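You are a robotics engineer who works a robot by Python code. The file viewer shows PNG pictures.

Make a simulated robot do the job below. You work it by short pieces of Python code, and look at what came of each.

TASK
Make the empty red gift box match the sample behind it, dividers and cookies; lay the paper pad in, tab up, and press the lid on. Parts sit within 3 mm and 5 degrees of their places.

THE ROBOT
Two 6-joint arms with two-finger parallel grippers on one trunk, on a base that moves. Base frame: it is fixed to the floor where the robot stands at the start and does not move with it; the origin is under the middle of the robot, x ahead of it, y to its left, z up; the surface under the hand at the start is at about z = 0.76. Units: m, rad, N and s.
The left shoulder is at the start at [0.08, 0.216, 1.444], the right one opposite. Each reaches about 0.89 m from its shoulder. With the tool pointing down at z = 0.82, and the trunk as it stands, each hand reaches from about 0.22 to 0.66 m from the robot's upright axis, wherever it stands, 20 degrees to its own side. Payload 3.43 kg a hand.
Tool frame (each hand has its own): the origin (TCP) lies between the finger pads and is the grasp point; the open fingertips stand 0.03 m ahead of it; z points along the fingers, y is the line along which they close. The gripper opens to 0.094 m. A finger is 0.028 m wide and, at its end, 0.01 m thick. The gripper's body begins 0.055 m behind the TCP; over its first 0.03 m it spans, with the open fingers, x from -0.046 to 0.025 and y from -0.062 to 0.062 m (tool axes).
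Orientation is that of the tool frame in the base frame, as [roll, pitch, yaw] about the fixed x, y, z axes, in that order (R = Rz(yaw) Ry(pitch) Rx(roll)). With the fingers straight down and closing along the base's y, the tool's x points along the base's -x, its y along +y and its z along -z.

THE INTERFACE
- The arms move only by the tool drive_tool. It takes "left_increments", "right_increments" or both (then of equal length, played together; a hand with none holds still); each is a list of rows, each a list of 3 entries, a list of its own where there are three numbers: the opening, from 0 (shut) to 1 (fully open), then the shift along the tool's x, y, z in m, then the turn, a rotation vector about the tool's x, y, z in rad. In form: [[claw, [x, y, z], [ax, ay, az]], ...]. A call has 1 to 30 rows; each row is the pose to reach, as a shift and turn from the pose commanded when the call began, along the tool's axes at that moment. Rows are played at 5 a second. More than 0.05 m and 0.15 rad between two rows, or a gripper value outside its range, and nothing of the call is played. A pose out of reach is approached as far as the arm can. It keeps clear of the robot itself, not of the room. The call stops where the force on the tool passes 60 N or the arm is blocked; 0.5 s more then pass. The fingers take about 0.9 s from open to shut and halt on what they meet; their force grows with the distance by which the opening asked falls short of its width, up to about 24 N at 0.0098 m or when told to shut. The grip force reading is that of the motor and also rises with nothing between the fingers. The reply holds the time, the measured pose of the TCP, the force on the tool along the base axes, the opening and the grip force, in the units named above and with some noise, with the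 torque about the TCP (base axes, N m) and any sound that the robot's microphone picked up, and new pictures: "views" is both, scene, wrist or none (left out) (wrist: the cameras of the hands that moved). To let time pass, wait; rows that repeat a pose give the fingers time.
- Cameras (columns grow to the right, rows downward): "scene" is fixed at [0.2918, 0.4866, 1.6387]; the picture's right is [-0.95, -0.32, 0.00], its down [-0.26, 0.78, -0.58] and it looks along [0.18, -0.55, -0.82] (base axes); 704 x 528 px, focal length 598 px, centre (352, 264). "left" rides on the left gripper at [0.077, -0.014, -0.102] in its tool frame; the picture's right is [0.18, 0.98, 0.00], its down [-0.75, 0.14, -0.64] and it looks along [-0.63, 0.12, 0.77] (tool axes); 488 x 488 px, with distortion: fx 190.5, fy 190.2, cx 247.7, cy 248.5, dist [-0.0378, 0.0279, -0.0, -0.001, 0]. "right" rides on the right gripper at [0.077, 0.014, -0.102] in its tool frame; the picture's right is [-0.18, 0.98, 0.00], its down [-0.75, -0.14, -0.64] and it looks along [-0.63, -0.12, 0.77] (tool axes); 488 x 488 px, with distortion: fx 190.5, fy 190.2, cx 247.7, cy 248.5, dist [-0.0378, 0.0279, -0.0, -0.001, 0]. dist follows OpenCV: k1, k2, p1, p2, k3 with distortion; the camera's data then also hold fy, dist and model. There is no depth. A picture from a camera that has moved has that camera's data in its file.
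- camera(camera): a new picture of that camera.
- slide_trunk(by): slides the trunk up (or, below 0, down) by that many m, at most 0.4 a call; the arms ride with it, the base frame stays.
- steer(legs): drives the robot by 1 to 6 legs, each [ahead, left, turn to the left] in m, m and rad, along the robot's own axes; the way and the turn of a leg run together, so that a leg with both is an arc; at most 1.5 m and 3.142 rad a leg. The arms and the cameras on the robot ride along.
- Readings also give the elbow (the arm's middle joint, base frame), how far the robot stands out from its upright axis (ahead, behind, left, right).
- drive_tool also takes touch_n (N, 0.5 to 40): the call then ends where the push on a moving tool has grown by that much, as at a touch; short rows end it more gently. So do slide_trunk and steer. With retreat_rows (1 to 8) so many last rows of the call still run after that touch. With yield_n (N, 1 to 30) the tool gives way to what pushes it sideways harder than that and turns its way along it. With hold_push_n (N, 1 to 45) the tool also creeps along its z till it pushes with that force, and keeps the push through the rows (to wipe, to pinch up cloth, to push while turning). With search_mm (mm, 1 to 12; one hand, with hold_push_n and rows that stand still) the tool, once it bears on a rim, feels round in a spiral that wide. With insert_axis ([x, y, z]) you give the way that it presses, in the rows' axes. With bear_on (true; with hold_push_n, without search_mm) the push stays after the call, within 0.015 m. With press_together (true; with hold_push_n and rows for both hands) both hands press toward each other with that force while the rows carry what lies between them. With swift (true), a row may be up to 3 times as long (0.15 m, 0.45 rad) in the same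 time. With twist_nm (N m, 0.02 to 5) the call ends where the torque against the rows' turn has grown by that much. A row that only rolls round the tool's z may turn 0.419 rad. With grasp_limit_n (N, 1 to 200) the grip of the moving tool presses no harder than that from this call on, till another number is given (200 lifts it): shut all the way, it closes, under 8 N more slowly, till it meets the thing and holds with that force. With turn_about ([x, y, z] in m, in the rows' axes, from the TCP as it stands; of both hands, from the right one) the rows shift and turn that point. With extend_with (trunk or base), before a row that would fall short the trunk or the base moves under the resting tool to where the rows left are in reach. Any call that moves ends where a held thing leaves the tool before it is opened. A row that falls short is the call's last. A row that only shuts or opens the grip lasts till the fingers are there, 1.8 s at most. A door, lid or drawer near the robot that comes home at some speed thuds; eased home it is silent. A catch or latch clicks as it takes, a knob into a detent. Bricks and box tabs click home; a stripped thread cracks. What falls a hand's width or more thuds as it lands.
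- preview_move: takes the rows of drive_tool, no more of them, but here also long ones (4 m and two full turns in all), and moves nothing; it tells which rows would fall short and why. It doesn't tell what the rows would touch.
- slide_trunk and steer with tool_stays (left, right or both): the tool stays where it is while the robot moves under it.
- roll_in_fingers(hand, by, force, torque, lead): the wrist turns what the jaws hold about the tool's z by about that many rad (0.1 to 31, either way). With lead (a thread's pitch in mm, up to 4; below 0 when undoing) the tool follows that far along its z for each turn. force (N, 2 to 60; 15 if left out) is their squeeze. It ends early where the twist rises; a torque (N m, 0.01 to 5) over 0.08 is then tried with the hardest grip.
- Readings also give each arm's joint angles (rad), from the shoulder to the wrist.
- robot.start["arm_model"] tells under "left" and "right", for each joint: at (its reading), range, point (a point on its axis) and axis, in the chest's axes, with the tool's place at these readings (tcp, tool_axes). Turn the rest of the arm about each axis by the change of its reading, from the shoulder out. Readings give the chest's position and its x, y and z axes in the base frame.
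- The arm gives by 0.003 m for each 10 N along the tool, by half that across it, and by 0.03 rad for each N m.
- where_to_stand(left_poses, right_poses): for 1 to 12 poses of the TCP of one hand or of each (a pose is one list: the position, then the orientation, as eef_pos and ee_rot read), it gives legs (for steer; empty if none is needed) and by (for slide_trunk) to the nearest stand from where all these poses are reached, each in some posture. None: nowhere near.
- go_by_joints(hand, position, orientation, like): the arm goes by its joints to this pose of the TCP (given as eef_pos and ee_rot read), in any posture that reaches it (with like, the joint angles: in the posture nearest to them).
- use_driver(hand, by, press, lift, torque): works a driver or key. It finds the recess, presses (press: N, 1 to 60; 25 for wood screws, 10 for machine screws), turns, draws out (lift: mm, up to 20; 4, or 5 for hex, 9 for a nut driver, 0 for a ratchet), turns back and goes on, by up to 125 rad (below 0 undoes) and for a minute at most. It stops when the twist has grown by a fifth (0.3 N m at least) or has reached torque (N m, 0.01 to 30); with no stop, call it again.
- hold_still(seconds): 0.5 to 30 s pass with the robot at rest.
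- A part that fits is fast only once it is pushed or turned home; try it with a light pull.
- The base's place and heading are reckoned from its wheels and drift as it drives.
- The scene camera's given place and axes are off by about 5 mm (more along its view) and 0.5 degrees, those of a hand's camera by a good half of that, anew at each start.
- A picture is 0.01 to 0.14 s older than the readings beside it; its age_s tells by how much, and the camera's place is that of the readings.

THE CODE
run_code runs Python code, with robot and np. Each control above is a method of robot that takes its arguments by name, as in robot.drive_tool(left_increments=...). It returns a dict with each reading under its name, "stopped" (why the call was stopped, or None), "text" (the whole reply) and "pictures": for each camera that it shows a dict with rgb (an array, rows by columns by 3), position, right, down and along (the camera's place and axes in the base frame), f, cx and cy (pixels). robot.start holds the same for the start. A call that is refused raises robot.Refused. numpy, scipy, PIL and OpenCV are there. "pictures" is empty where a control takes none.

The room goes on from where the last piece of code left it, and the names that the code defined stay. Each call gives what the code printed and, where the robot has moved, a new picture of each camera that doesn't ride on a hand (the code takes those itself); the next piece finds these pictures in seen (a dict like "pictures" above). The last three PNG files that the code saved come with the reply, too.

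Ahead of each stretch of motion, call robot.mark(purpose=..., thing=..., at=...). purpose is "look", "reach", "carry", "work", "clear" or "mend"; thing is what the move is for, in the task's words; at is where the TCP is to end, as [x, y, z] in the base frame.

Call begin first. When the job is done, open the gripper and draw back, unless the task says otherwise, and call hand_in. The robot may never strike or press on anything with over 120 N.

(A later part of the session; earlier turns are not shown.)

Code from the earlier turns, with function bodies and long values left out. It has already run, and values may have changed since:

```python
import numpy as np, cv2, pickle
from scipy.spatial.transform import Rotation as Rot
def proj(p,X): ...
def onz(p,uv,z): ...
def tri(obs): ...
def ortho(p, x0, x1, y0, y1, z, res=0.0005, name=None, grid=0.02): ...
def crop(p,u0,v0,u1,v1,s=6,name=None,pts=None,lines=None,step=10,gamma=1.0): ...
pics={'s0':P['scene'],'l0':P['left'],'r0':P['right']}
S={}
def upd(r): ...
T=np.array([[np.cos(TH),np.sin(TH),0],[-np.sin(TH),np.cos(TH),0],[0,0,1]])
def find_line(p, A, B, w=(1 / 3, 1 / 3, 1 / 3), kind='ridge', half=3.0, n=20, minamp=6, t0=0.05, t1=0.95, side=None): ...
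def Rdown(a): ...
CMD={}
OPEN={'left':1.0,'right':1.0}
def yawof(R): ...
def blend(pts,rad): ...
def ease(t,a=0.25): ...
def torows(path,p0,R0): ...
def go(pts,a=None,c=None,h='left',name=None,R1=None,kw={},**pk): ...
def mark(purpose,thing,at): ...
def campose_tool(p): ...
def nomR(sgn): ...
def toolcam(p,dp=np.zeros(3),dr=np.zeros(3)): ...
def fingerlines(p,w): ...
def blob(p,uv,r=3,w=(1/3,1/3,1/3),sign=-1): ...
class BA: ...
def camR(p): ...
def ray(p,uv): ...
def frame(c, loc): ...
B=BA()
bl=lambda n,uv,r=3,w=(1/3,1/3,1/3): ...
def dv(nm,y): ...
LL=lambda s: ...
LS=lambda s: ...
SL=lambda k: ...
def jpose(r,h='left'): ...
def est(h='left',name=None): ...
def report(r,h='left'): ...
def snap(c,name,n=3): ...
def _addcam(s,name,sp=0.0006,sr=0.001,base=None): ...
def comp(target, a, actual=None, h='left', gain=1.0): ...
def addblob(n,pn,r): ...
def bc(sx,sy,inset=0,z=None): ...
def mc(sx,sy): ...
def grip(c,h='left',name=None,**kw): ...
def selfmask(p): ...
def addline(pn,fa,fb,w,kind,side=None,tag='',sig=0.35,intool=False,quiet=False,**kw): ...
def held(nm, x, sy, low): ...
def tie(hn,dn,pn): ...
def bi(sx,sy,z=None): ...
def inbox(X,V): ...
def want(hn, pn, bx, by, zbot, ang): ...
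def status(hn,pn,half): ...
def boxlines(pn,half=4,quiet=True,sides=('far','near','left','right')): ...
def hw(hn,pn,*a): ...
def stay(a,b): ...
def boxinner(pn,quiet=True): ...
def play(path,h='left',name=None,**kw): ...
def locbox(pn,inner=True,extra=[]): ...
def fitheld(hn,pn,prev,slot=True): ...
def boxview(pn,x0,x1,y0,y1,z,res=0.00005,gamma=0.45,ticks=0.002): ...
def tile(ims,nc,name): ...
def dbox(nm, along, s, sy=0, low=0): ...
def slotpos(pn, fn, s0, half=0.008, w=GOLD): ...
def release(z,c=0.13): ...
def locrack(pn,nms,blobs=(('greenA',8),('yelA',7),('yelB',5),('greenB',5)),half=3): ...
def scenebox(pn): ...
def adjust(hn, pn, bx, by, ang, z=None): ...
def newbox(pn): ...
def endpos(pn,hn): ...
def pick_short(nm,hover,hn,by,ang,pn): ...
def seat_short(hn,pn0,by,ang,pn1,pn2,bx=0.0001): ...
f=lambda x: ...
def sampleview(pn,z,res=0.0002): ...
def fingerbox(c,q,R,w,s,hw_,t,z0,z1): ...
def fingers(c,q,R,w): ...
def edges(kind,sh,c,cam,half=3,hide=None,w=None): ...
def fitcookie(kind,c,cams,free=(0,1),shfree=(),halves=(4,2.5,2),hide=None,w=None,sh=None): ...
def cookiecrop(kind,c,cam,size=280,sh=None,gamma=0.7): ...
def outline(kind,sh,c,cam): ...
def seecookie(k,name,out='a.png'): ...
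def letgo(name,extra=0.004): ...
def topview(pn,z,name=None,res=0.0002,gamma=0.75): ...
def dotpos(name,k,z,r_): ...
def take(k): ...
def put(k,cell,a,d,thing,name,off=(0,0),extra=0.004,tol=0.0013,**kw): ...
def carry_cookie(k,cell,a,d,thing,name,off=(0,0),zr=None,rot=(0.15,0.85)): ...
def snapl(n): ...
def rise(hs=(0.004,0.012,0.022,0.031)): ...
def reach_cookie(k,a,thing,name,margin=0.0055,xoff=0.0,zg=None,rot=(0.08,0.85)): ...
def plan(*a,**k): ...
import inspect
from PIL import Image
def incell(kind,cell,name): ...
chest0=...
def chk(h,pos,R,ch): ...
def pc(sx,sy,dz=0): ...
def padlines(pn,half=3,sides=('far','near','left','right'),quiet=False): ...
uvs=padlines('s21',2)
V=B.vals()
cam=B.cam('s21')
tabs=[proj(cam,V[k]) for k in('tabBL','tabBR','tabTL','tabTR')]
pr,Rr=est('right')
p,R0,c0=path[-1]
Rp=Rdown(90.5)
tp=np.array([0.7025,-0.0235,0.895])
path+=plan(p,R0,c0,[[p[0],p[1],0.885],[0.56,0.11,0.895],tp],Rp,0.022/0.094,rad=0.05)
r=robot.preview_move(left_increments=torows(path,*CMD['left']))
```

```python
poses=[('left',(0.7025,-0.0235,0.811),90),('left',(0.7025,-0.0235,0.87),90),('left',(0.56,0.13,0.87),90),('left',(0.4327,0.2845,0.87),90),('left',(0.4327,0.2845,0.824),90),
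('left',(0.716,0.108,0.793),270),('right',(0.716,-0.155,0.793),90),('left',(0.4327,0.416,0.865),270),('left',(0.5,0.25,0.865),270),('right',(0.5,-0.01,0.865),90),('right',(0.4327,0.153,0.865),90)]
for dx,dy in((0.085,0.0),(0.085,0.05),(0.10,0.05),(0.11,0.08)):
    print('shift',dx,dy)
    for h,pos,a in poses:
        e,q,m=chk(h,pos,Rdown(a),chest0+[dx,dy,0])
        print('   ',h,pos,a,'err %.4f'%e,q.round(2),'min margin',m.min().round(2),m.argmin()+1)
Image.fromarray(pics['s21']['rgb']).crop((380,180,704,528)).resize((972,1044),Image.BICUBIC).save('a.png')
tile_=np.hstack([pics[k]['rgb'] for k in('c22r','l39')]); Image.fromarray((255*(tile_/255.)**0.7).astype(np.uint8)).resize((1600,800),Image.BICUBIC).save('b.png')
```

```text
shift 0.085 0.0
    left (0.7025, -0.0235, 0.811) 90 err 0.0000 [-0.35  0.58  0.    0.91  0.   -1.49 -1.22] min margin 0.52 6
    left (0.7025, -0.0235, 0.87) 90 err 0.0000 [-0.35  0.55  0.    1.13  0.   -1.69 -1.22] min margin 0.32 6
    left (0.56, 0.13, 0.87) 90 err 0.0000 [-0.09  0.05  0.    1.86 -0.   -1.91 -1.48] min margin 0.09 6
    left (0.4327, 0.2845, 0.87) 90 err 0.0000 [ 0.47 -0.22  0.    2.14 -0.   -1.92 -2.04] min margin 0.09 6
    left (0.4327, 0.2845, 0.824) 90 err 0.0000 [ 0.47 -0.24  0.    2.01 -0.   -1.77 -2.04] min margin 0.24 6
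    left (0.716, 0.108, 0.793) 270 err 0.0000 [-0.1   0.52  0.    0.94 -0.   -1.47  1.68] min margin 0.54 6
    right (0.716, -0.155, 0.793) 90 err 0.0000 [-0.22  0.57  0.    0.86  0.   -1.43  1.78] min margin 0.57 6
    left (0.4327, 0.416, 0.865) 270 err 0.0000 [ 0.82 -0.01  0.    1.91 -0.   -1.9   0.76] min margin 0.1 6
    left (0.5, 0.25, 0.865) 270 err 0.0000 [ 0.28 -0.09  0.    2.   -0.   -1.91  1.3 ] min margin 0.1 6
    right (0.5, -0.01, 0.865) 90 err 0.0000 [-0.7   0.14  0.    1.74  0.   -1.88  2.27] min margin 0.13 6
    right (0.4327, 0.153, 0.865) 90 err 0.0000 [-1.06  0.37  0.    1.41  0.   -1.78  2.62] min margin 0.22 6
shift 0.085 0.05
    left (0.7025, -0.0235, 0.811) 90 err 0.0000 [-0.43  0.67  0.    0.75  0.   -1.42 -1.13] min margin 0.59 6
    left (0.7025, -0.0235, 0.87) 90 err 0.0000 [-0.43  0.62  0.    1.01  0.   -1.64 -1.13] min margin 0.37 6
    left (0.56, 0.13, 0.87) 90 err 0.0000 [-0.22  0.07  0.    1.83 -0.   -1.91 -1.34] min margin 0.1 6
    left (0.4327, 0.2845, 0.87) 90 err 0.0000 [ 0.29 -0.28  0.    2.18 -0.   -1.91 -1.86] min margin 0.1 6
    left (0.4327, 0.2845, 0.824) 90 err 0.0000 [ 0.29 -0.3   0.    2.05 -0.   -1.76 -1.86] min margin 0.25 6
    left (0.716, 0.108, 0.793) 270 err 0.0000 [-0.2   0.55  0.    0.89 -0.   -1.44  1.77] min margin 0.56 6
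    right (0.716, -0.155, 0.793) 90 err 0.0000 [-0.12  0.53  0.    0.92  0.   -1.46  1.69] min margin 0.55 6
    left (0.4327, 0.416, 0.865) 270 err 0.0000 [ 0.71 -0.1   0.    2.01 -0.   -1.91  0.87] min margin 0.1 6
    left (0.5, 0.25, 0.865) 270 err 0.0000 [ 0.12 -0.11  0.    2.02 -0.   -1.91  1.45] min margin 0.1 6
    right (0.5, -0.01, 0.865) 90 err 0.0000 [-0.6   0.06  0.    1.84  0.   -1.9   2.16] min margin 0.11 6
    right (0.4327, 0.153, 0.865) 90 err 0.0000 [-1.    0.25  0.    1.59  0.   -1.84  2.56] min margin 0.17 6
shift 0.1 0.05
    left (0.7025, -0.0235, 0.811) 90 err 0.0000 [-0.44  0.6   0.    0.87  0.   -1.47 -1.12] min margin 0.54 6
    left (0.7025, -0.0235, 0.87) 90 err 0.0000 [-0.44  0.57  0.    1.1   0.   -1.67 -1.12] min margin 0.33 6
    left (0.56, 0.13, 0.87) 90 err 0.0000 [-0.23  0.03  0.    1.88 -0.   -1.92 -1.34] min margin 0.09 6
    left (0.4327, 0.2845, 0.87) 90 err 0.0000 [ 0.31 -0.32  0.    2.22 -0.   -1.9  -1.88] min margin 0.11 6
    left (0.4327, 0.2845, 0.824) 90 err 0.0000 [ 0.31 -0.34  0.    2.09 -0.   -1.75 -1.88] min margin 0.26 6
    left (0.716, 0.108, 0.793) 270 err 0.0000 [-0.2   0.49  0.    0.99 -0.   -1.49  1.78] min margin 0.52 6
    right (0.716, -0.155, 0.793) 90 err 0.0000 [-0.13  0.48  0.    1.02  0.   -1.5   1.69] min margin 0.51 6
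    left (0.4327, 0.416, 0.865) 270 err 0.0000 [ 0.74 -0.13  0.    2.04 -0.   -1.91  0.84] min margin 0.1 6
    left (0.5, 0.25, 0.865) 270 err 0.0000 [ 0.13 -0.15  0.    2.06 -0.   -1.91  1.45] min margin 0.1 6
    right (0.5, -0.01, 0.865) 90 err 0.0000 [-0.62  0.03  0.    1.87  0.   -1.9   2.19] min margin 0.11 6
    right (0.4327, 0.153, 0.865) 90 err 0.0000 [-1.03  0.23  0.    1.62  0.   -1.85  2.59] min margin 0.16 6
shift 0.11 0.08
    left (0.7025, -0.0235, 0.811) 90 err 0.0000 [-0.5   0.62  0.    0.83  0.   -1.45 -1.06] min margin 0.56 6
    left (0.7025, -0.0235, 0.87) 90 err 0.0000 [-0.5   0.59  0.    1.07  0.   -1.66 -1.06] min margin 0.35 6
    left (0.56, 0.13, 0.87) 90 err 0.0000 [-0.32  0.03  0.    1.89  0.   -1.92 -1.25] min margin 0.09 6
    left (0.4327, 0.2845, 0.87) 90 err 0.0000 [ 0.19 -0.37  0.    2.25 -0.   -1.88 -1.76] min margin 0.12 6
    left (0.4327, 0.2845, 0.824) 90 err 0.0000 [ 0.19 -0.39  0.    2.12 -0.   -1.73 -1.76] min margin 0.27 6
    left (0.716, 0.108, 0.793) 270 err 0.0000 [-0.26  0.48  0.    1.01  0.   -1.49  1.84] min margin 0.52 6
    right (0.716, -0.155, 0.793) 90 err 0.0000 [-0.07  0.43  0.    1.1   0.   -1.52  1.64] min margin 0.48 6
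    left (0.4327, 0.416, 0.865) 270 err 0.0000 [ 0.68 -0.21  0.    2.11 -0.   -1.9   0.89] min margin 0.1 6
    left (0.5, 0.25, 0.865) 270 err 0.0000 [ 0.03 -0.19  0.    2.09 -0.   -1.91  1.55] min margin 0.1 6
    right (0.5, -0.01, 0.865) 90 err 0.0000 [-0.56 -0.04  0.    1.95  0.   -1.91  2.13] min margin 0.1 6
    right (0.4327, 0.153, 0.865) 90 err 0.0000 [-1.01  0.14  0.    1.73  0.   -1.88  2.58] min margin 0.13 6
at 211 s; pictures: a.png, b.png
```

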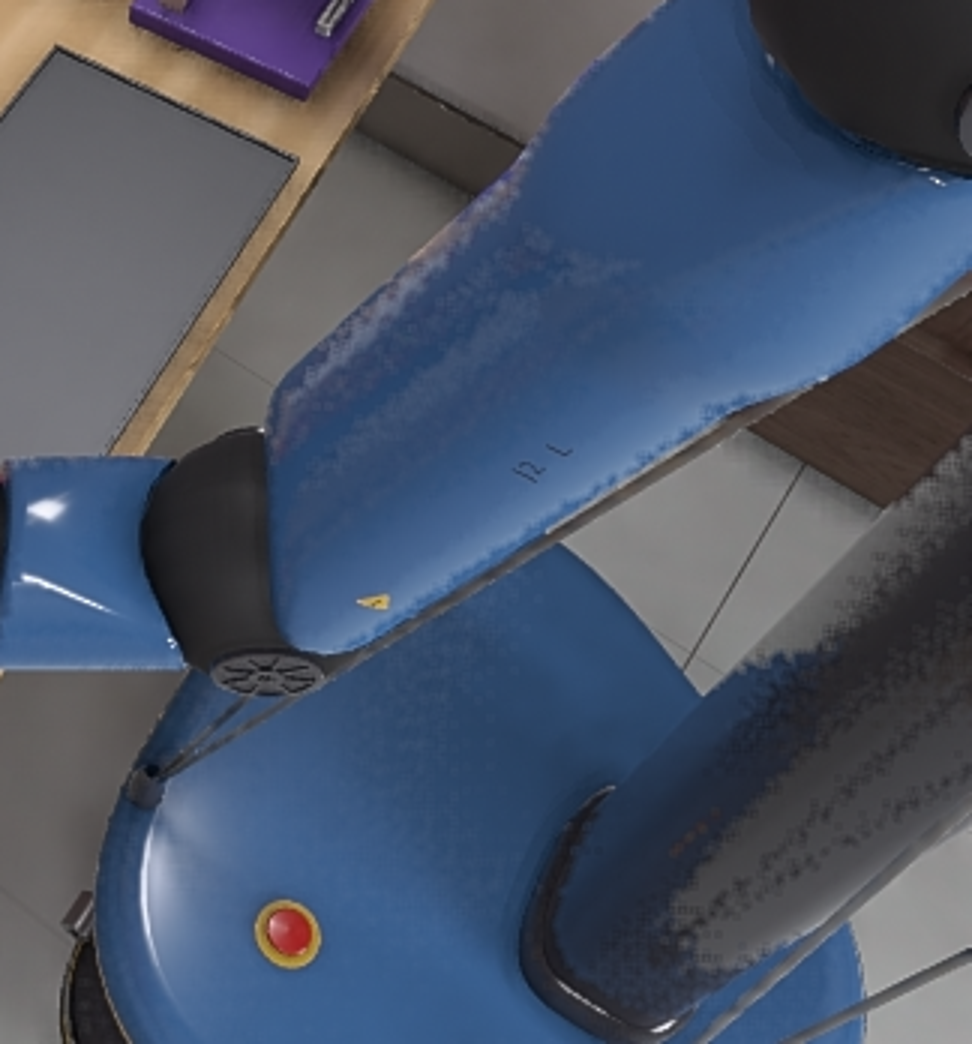

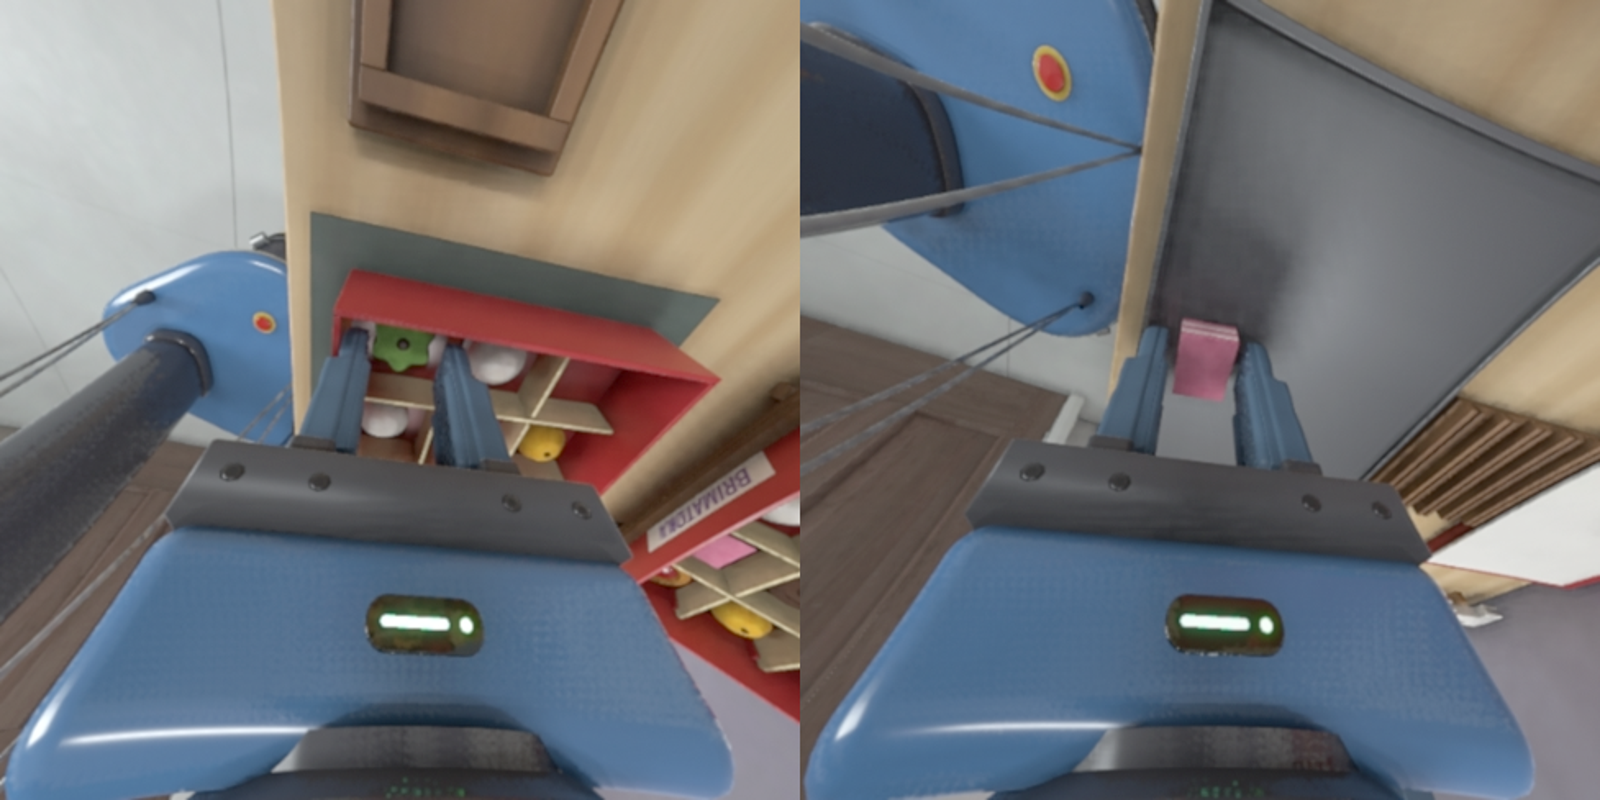

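```python
cs=B.cam('s21'); B.addcam('l39'); cl=B.cam('l39')
def rayd(c,uv):
    X=onz(c,np.array(uv,float),0.0); v=X-c['position']; return v/np.linalg.norm(v)
def plane(c,u1,u2):
    n=np.cross(rayd(c,u1),rayd(c,u2)); n/=np.linalg.norm(n); return n,n@c['position']
ns,ds=plane(cs,(380+160/3,180+775/3),(380+960/3,180+300/3))
for nm,(u1,u2) in dict(a=((200,90),(20,22)),b=((200,93),(20,131))).items():
    nl,dl=plane(cl,u1,u2)
    for z in(0.3,0.5,0.68,0.76,1.0):
        print(nm,z,np.linalg.solve(np.array([ns,nl,[0,0,1]]),[ds,dl,z]).round(3))
print('anchor',onz(cs,np.array([380+148/3,180+778/3]),0.3),onz(cl,np.array([206.,91.5]),0.3), onz(cl,np.array([174.,183]),0.3))
print('table edge',onz(cs,np.array([380+120/3,180+480/3]),0.7585))
for dx,dy in((0.06,0.02),(0.07,0.02),(0.075,0.03)):
    print('shift',dx,dy)
    for h,pos,a in poses:
        e,q,m=chk(h,pos,Rdown(a),chest0+[dx,dy,0])
        print('   ',h,pos,a,'err %.4f'%e,q.round(2),'min margin',m.min().round(2),m.argmin()+1)
```

```text
a 0.3 [0.245 0.055 0.3  ]
a 0.5 [0.198 0.06  0.5  ]
a 0.68 [0.155 0.065 0.68 ]
a 0.76 [0.136 0.067 0.76 ]
a 1.0 [0.079 0.074 1.   ]
b 0.3 [0.246 0.058 0.3  ]
b 0.5 [0.173 0.013 0.5  ]
b 0.68 [ 0.107 -0.027  0.68 ]
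b 0.76 [ 0.078 -0.045  0.76 ]
b 1.0 [-0.01  -0.099  1.   ]
anchor [0.2496 0.0585 0.3   ] [0.2414 0.0556 0.3   ] [ 0.1816 -0.2021  0.3   ]
table edge [0.3124 0.0857 0.7585]
shift 0.06 0.02
    left (0.7025, -0.0235, 0.811) 90 err 0.0000 [-0.37  0.73  0.    0.63  0.   -1.36 -1.2 ] min margin 0.6 4
    left (0.7025, -0.0235, 0.87) 90 err 0.0000 [-0.37  0.67  0.    0.93  0.   -1.6  -1.2 ] min margin 0.41 6
    left (0.56, 0.13, 0.87) 90 err 0.0000 [-0.13  0.12  0.    1.77 -0.   -1.9  -1.43] min margin 0.11 6
    left (0.4327, 0.2845, 0.87) 90 err 0.0000 [ 0.37 -0.18  0.    2.1  -0.   -1.92 -1.93] min margin 0.08 6
    left (0.4327, 0.2845, 0.824) 90 err 0.0000 [ 0.37 -0.2   0.    1.98 -0.   -1.77 -1.93] min margin 0.23 6
    left (0.716, 0.108, 0.793) 270 err 0.0000 [-0.13  0.65  0.    0.73 -0.   -1.37  1.71] min margin 0.63 6
    right (0.716, -0.155, 0.793) 90 err 0.0000 [-0.17  0.67  0.    0.68  0.   -1.35  1.74] min margin 0.64 4
    left (0.4327, 0.416, 0.865) 270 err 0.0000 [ 0.73  0.    0.    1.9  -0.   -1.9   0.85] min margin 0.1 6
    left (0.5, 0.25, 0.865) 270 err 0.0000 [ 0.2  -0.03  0.    1.94 -0.   -1.91  1.37] min margin 0.1 6
    right (0.5, -0.01, 0.865) 90 err 0.0000 [-0.62  0.16  0.    1.71  0.   -1.87  2.19] min margin 0.14 6
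    right (0.4327, 0.153, 0.865) 90 err 0.0000 [-0.99  0.36  0.    1.43  0.   -1.79  2.56] min margin 0.22 6
shift 0.07 0.02
    left (0.7025, -0.0235, 0.811) 90 err 0.0000 [-0.37  0.68  0.    0.73  0.   -1.41 -1.19] min margin 0.6 6
    left (0.7025, -0.0235, 0.87) 90 err 0.0000 [-0.37  0.63  0.    1.    0.   -1.63 -1.19] min margin 0.38 6
    left (0.56, 0.13, 0.87) 90 err 0.0000 [-0.14  0.1   0.    1.8  -0.   -1.9  -1.43] min margin 0.1 6
    left (0.4327, 0.2845, 0.87) 90 err 0.0000 [ 0.38 -0.21  0.    2.13 -0.   -1.92 -1.95] min margin 0.09 6
    left (0.4327, 0.2845, 0.824) 90 err 0.0000 [ 0.38 -0.23  0.    2.   -0.   -1.77 -1.95] min margin 0.24 6
    left (0.716, 0.108, 0.793) 270 err 0.0000 [-0.14  0.6   0.    0.82 -0.   -1.41  1.71] min margin 0.59 6
    right (0.716, -0.155, 0.793) 90 err 0.0000 [-0.17  0.62  0.    0.77  0.   -1.39  1.74] min margin 0.61 6
    left (0.4327, 0.416, 0.865) 270 err 0.0000 [ 0.75 -0.02  0.    1.92 -0.   -1.91  0.83] min margin 0.1 6
    left (0.5, 0.25, 0.865) 270 err 0.0000 [ 0.21 -0.06  0.    1.97 -0.   -1.91  1.37] min margin 0.1 6
    right (0.5, -0.01, 0.865) 90 err 0.0000 [-0.64  0.14  0.    1.74  0.   -1.88  2.2 ] min margin 0.13 6
    right (0.4327, 0.153, 0.865) 90 err 0.0000 [-1.01  0.34  0.    1.45  0.   -1.8   2.57] min margin 0.21 6
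shift 0.075 0.03
    left (0.7025, -0.0235, 0.811) 90 err 0.0000 [-0.39  0.67  0.    0.74  0.   -1.41 -1.17] min margin 0.6 6
    left (0.7025, -0.0235, 0.87) 90 err 0.0000 [-0.39  0.63  0.    1.01  0.   -1.63 -1.17] min margin 0.37 6
    left (0.56, 0.13, 0.87) 90 err 0.0000 [-0.16  0.09  0.    1.82 -0.   -1.9  -1.4 ] min margin 0.1 6
    left (0.4327, 0.2845, 0.87) 90 err 0.0000 [ 0.35 -0.23  0.    2.15 -0.   -1.92 -1.92] min margin 0.09 6
    left (0.4327, 0.2845, 0.824) 90 err 0.0000 [ 0.35 -0.25  0.    2.02 -0.   -1.77 -1.92] min margin 0.24 6
    left (0.716, 0.108, 0.793) 270 err 0.0000 [-0.16  0.58  0.    0.84 -0.   -1.42  1.73] min margin 0.58 6
    right (0.716, -0.155, 0.793) 90 err 0.0000 [-0.16  0.59  0.    0.83  0.   -1.42  1.72] min margin 0.59 6
    left (0.4327, 0.416, 0.865) 270 err 0.0000 [ 0.73 -0.04  0.    1.95 -0.   -1.91  0.84] min margin 0.1 6
    left (0.5, 0.25, 0.865) 270 err 0.0000 [ 0.18 -0.08  0.    1.99 -0.   -1.91  1.4 ] min margin 0.1 6
    right (0.5, -0.01, 0.865) 90 err 0.0000 [-0.63  0.11  0.    1.77  0.   -1.88  2.19] min margin 0.12 6
    right (0.4327, 0.153, 0.865) 90 err 0.0000 [-1.    0.31  0.    1.5   0.   -1.81  2.57] min margin 0.19 6
at 211 s; pictures: none, as the robot has not moved
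```

```python
stepW=np.array([0.07,0.02,0])
Rp=Rdown(90.5); tp=np.array([0.7025,-0.0235,0.86])
mark('reach','paper pad',np.array([0.7025,-0.0235,0.811]))
path=rise(); p,R0,c0=path[-1]
path+=plan(p,R0,c0,[[p[0],p[1],0.872],[0.53,0.14,0.87],tp-stepW],Rp,0.022/0.094,rad=0.04)
r=play(path,name='p1')
def steerW(stepW,turn=0.0):
    x0,y0,h0=S['robot x, y, heading']; v=T@np.zeros(3)
    vb=T.T@stepW; c,s=np.cos(h0),np.sin(h0)
    leg=[float(c*vb[0]+s*vb[1]),float(-s*vb[0]+c*vb[1]),turn]
    r=upd(robot.steer(legs=[leg])); x1,y1,h1=S['robot x, y, heading']
    print(r['stopped'],leg,(x0,y0,h0),(x1,y1,h1))
    Rz=Rot.from_euler('z',h1-h0).as_matrix(); a0=T@np.array([x0,y0,0]); a1=T@np.array([x1,y1,0])
    for h in CMD: CMD[h]=(a1+Rz@(CMD[h][0]-a0),Rz@CMD[h][1])
    report(r,'left'); return r
assert r['stopped'] is None
r=steerW(stepW)
snapl('p2'); snap('scene','s22',6); snap('right','r22',3)
Image.fromarray(np.hstack([pics[k]['rgb'] for k in('p1','p2','r22')]).astype(np.uint8)).save('a.png')
```

```text
t=215.6 stop=None pos=[ 0.6326 -0.0423  0.8602] J=[ 0.6327 -0.0445  0.8615] yaw=90.54 tilt=[ 0.27 -0.11] | cmd=[ 0.6325 -0.0435  0.86  ] 90.50 [0. 0.]
    F=[-0.6 -0.2  0.8] M=[-0.01 -0.    0.  ] open=0.0233 gf=0.0
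None [0.06988580367866731, 0.02039545155633407, 0.0] (0.0148, -0.0619, -0.25) (0.0859, -0.0493, -0.253)
t=217.9 stop=None pos=[ 0.704  -0.0235  0.8602] J=[ 0.704  -0.0228  0.8614] yaw=90.55 tilt=[ 0.21 -0.08] | cmd=[ 0.6985 -0.0159  0.86  ] 90.33 [0. 0.]
    F=[ 0.2  0.9 -0.2] M=[-0.01 -0.    0.05] open=0.0236 gf=0.0
at 218 s; pictures: scene, a.png
```

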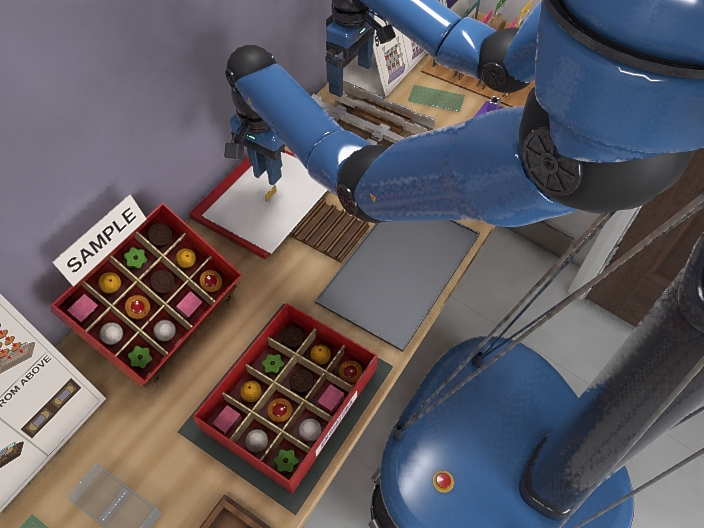

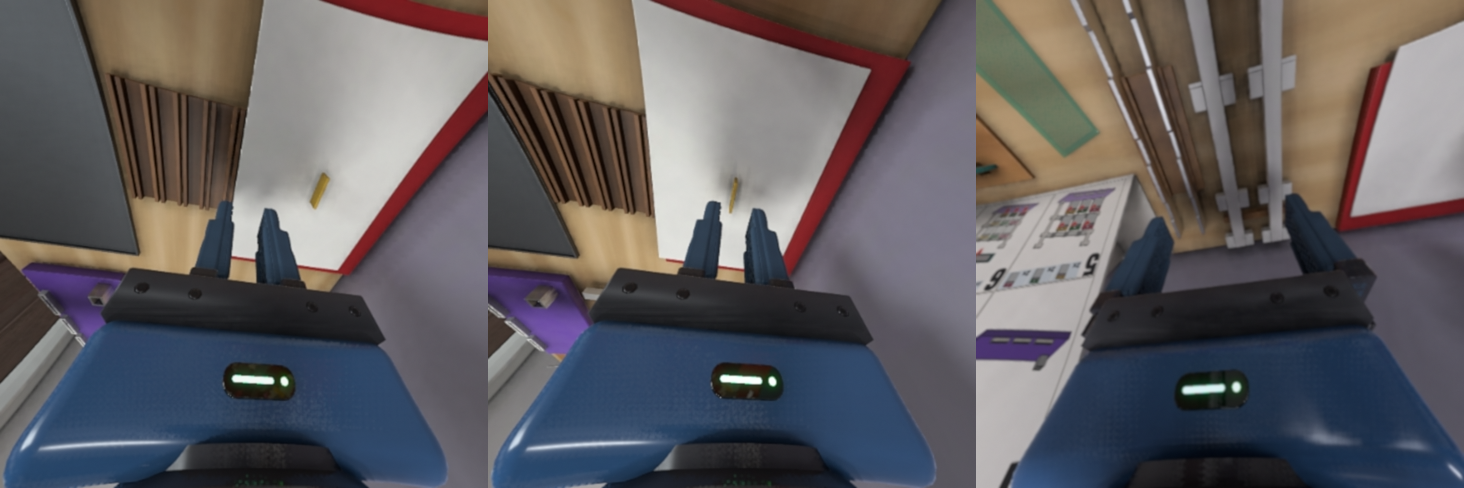

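```python
CMD['left']=(np.array([0.7038,-0.0232,0.86]),Rdown(90.5))
newbox('s22')
topview('s22',0.774,'a.png')
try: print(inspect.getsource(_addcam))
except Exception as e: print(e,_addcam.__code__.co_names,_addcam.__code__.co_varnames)
print(B.cams['l39'], B.cams['l0'] )
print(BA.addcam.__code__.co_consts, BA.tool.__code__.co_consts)
```

```text
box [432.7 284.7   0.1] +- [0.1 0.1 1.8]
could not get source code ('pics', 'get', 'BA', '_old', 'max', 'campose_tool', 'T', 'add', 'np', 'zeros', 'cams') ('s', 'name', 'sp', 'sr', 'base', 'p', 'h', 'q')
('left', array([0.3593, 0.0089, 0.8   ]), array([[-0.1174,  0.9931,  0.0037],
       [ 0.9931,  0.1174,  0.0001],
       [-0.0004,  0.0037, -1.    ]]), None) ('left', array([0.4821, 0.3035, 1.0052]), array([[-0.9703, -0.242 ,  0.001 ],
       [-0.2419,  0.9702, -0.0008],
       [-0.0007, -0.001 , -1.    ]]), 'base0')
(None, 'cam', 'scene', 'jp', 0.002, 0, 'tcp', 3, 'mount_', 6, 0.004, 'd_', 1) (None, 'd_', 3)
at 218 s; pictures: a.png
```

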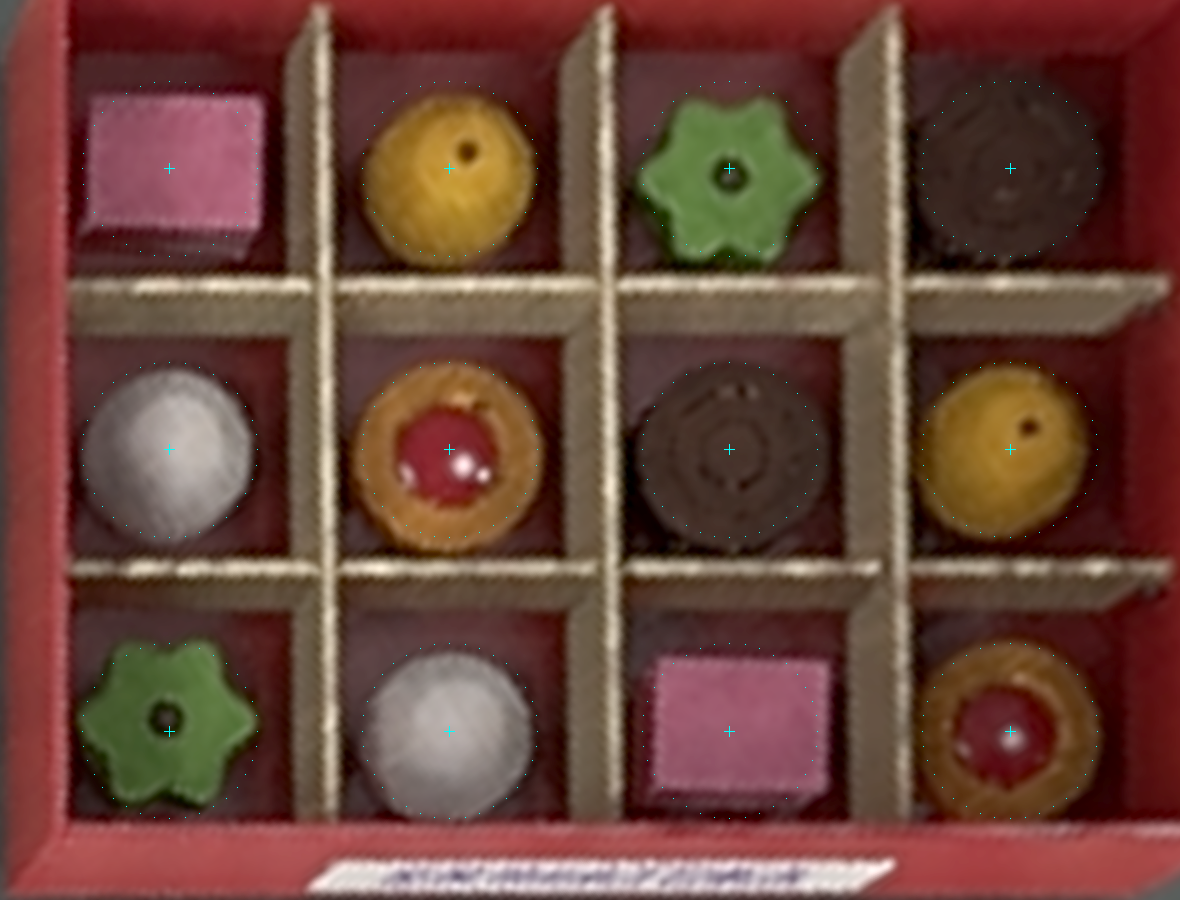

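```python
B.add('base2',np.zeros(6),[0.003,0.003,0.0003,0.0002,0.0002,0.003])
B.addcam('p1')
_oldadd=BA.addcam
def addcam2(s,name,sp=0.0006,sr=0.001,base='base2'):
    if name in s.cams: return
    return _oldadd(s,name,sp,sr,base if pics[name].get('cam')!='scene' else None)
BA.addcam=addcam2
B.addcam('p2'); print(B.cams['p2'][3], B.cams['p1'][3])
def redo(half):
    B.obs=[]; U={}
    for n in('s21','p1','p2'): U[n]=np.vstack(padlines(n,half if n!='s21' else 2,quiet=half>3))
    B.solve(['pad','pdim','zpad','base2','d_p1','d_p2']); return U
redo(6); U=redo(2.5); B.show('pad','pdim','zpad','base2','d_p1','d_p2')
V=B.vals()
tabm=[frame(V['pad'],[0,s*0.016,V['zpad'][0]+h]) for s in(-1,1) for h in(0,0.015)]
ims=[crop(pics[n],130,0,440,300,3,None,pts=list(U[n])+[proj(B.cam(n),X) for X in tabm]) for n in('p1','p2')]
Image.fromarray(np.hstack([np.array(i) for i in ims])).save('a.png')
print(B.tool('p2'))
```

```text
base2 None
s21 padfar 30 0.05 0.09
s21 padnear 30 0.07 0.10
s21 padleft 30 0.07 0.12
s21 padright 30 -0.04 0.08
p1 padfar 29 -0.02 0.12
p1 padnear 19 0.04 0.15
p1 padleft 21 -0.02 0.05
p1 padright 12 0.02 0.09
p2 padfar 22 0.03 0.09
p2 padnear 30 0.00 0.09
p2 padleft 28 0.01 0.11
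p2 padright 6 -0.02 0.07
pad [702.2 -23.9   7.5] +- [0.4 0.4 1.4]
pdim [ 81.8 109.8] +- [0.2 0.3]
zpad [773.5] +- [0.5]
base2 [-1.   0.3  0.  -0.  -0.  -1.1] +- [0.7 1.3 0.3 0.2 0.2 1.7]
d_p1 [-0.5  0.2 -0.1 -0.1  0.2  0.3] +- [0.3 0.4 0.4 1.  0.9 0.9]
d_p2 [-0.   0.   0.2 -0.   0.  -0.1] +- [0.6 0.6 0.4 1.  1.  1. ]
(array([ 0.703 , -0.0235,  0.8609]), array([[-0.0084,  1.    ,  0.0036],
       [ 1.    ,  0.0084, -0.0014],
       [-0.0014,  0.0036, -1.    ]]))
at 218 s; pictures: a.png
```

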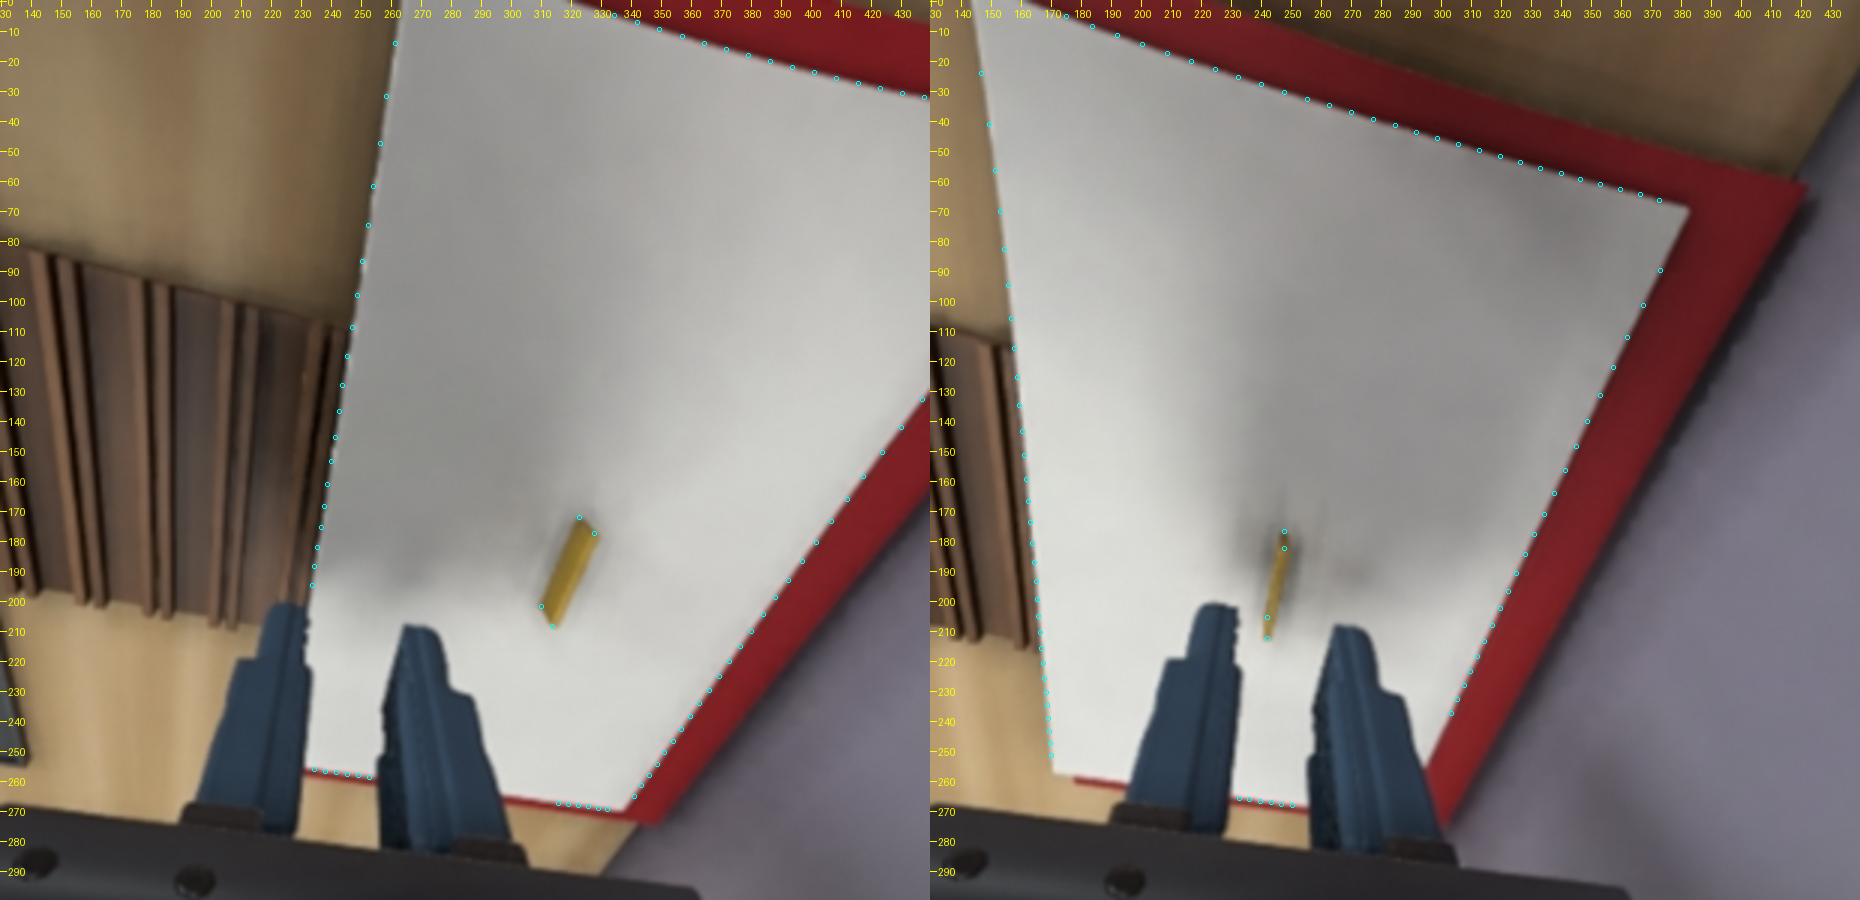

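```python
p,R=CMD['left']; t=np.array([p[0]-0.0008,p[1]-0.0004,0.809]); R=Rdown(90.45); c=OPEN['left']
mark('reach','paper pad',t)
path=[(t+[0,0,h],R,cc) for h,cc in((0.045,c),(0.034,c),(0.022,c*0.9),(0.012,c*0.8),(0.005,c*0.7),(0.001,c*0.65),(0,c*0.65))]
r=play(path,name='p3')
assert r['stopped'] is None and abs(S['left_wrist_force'][2])<3
r=grip(0.0,name='p4',grasp_limit_n=18)
Image.fromarray(np.hstack([pics[k]['rgb'] for k in('p3','p4')]).astype(np.uint8)).resize((1600,800),Image.BICUBIC).save('a.png')
```

```text
t=219.6 stop=None pos=[ 0.7021 -0.0244  0.8091] J=[ 0.7026 -0.0238  0.8093] yaw=90.56 tilt=[ 0.07 -0.45] | cmd=[ 0.703  -0.0236  0.809 ] 90.45 [0. 0.]
    F=[-0.3  0.2  0.3] M=[-0.01 -0.    0.  ] open=0.0153 gf=0.2
t=220.7 stop=None pos=[ 0.7027 -0.0257  0.8093] J=[ 0.7031 -0.0241  0.8101] yaw=90.57 tilt=[ 0.38 -0.27] | cmd=[ 0.703  -0.0236  0.809 ] 90.45 [0. 0.]
    F=[-0.6  0.7 -1.2] M=[-0.01  0.02  0.02] open=0.002 gf=20.7
at 221 s; pictures: scene, a.png
```

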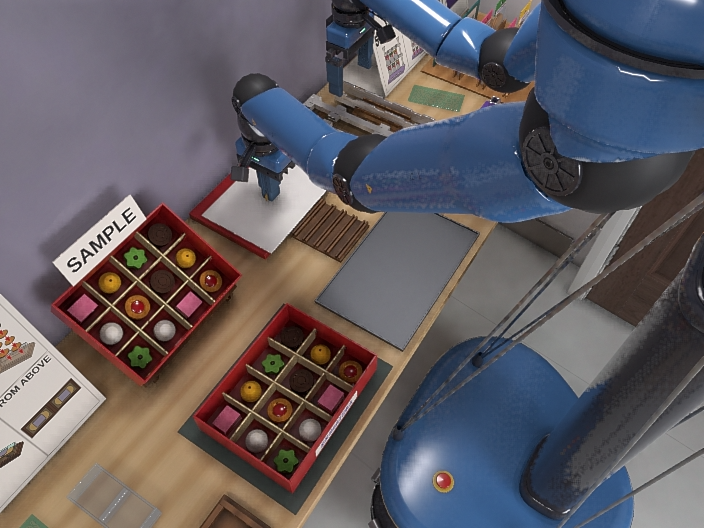

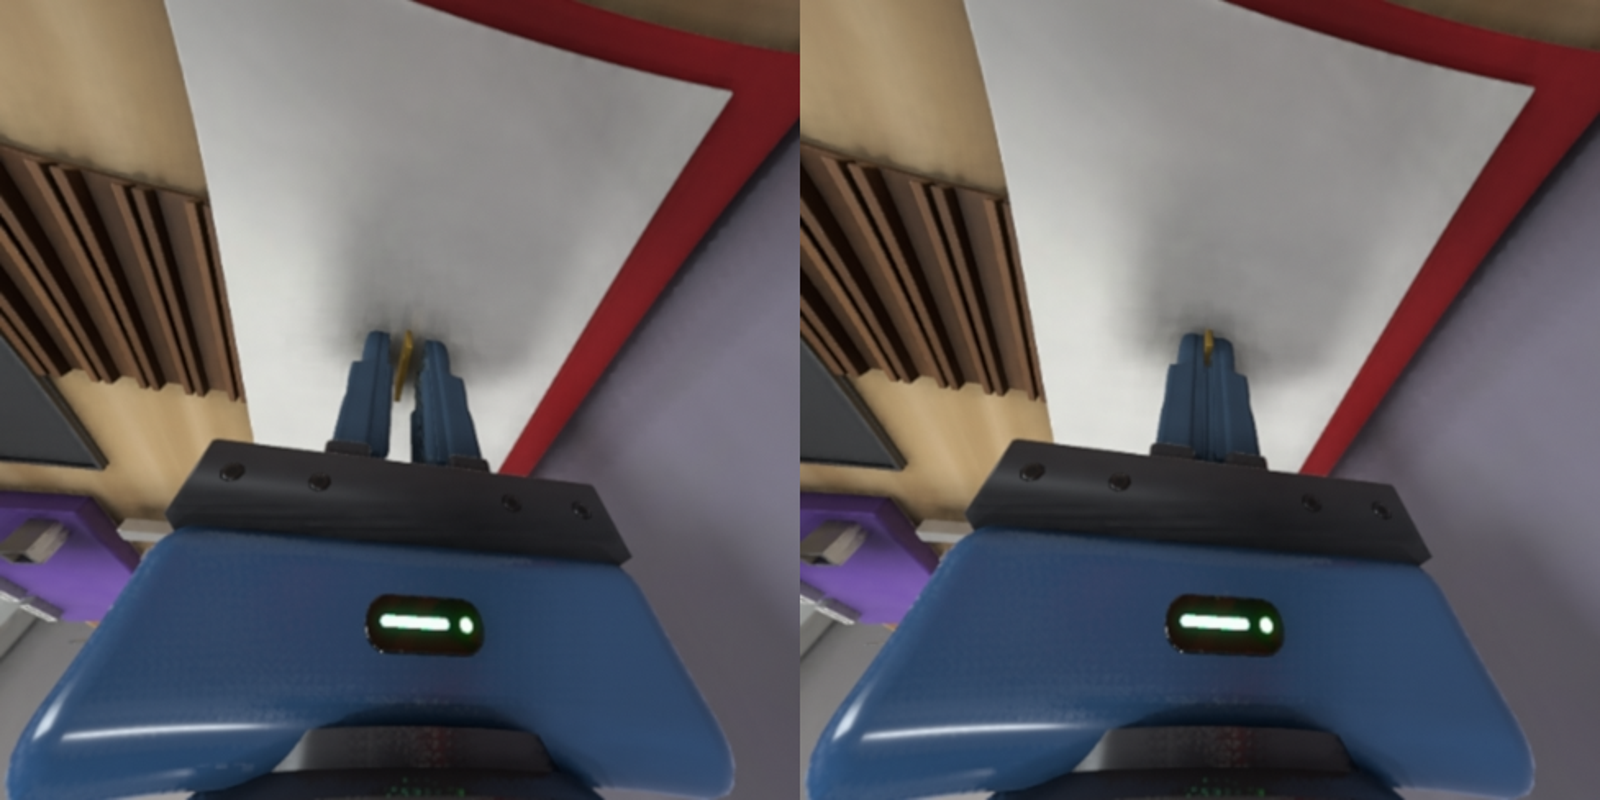

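```python
B.addcam('p4'); B.obs=[]; padlines('p4',3); B.solve(['d_p4'])
V=B.vals(); q,R=B.tool('p4'); padin=R.T@(np.r_[V['pad'][:2],V['zpad'][0]]-q); dyaw=np.degrees(V['pad'][2])+90-yawof(R)
print('pad in tool',padin*1000,dyaw)
b2=V['base2']
def rep(X):  # world -> reported frame (first order)
    return X-b2[:3]
Rb=Rdown(90+np.degrees(V['box'][2])-dyaw-np.degrees(b2[5]))
t=rep(np.r_[V['box'][:2],0.8104+0.0055]-Rb@padin); print(t)
mark('carry','paper pad',np.r_[t[:2],0.826])
p,R0=CMD['left']
path=[(p+[0,0,h],R0,0.0) for h in(0.003,0.010)]
path+=plan(path[-1][0],R0,0.0,[[p[0],p[1],0.872],[0.485,0.02,0.872],[t[0],t[1],0.872],t+[0,0,0.008]],Rb,0.0,rad=0.045)
path+=[(t+[0,0,h],Rb,0.0) for h in(0.003,0)]
print(len(path)); 
for q in path: print(q[0].round(3),end=' ')
r=robot.preview_move(left_increments=torows(path,*CMD['left'])); print(r['text'])
```

```text
p4 padfar 25 -1.00 0.18
p4 padnear 25 0.46 0.26
p4 padleft 6 -2.67 0.11
pad in tool [ 0.3066  0.199  35.2251] -0.06435324668113651
[0.4335 0.284  0.8511]
22
[ 0.703 -0.024  0.812] [ 0.703 -0.024  0.819] [ 0.703 -0.024  0.823] [ 0.702 -0.023  0.836] [ 0.696 -0.022  0.856] [ 0.671 -0.017  0.871] [ 0.634 -0.01   0.872] [ 0.596 -0.002  0.872] [0.558 0.005 0.872] [0.52  0.013 0.872] [0.489 0.035 0.872] [0.475 0.071 0.872] [0.468 0.109 0.872] [0.46  0.146 0.872] [0.453 0.184 0.872] [0.446 0.221 0.872] [0.44  0.251 0.872] [0.436 0.272 0.869] [0.434 0.283 0.863] [0.434 0.284 0.859] [0.434 0.284 0.854] [0.434 0.284 0.851] every row is in reach
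at 221 s; pictures: scene
```

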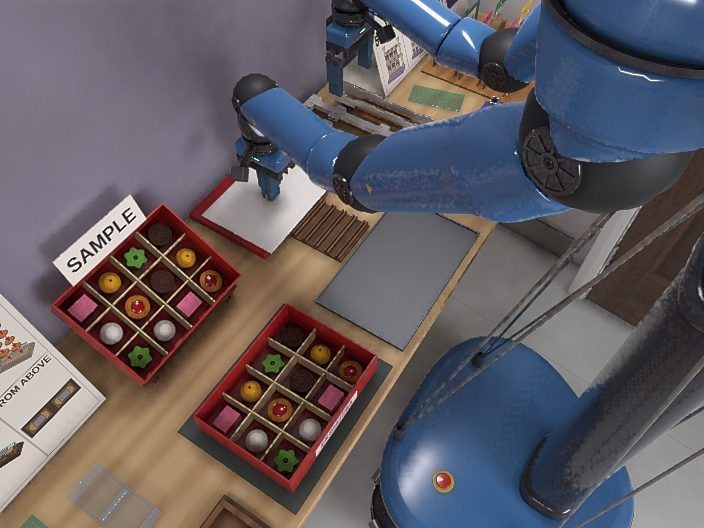

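```python
path=path[:-3]+[(t+[0,0,h],Rb,0.0) for h in(0.008,0.004,0.0015)]
r=play(path,name='p5'); snap('scene','s23',6)
Image.fromarray(pics['p5']['rgb'].astype(np.uint8)).resize((1220,1220),Image.BICUBIC).save('a.png')
crop(pics['s23'],170,285,400,515,5,'b.png')
```

```text
t=225.4 stop=None pos=[0.4332 0.2821 0.8514] J=[0.4338 0.2832 0.8523] yaw=90.10 tilt=[ 0.06 -0.16] | cmd=[0.4335 0.284  0.8526] 90.13 [0. 0.]
    F=[-0.9 -1.   0.2] M=[ 0.02 -0.03  0.01] open=0.002 gf=20.3
at 225 s; pictures: scene, a.png, b.png
```

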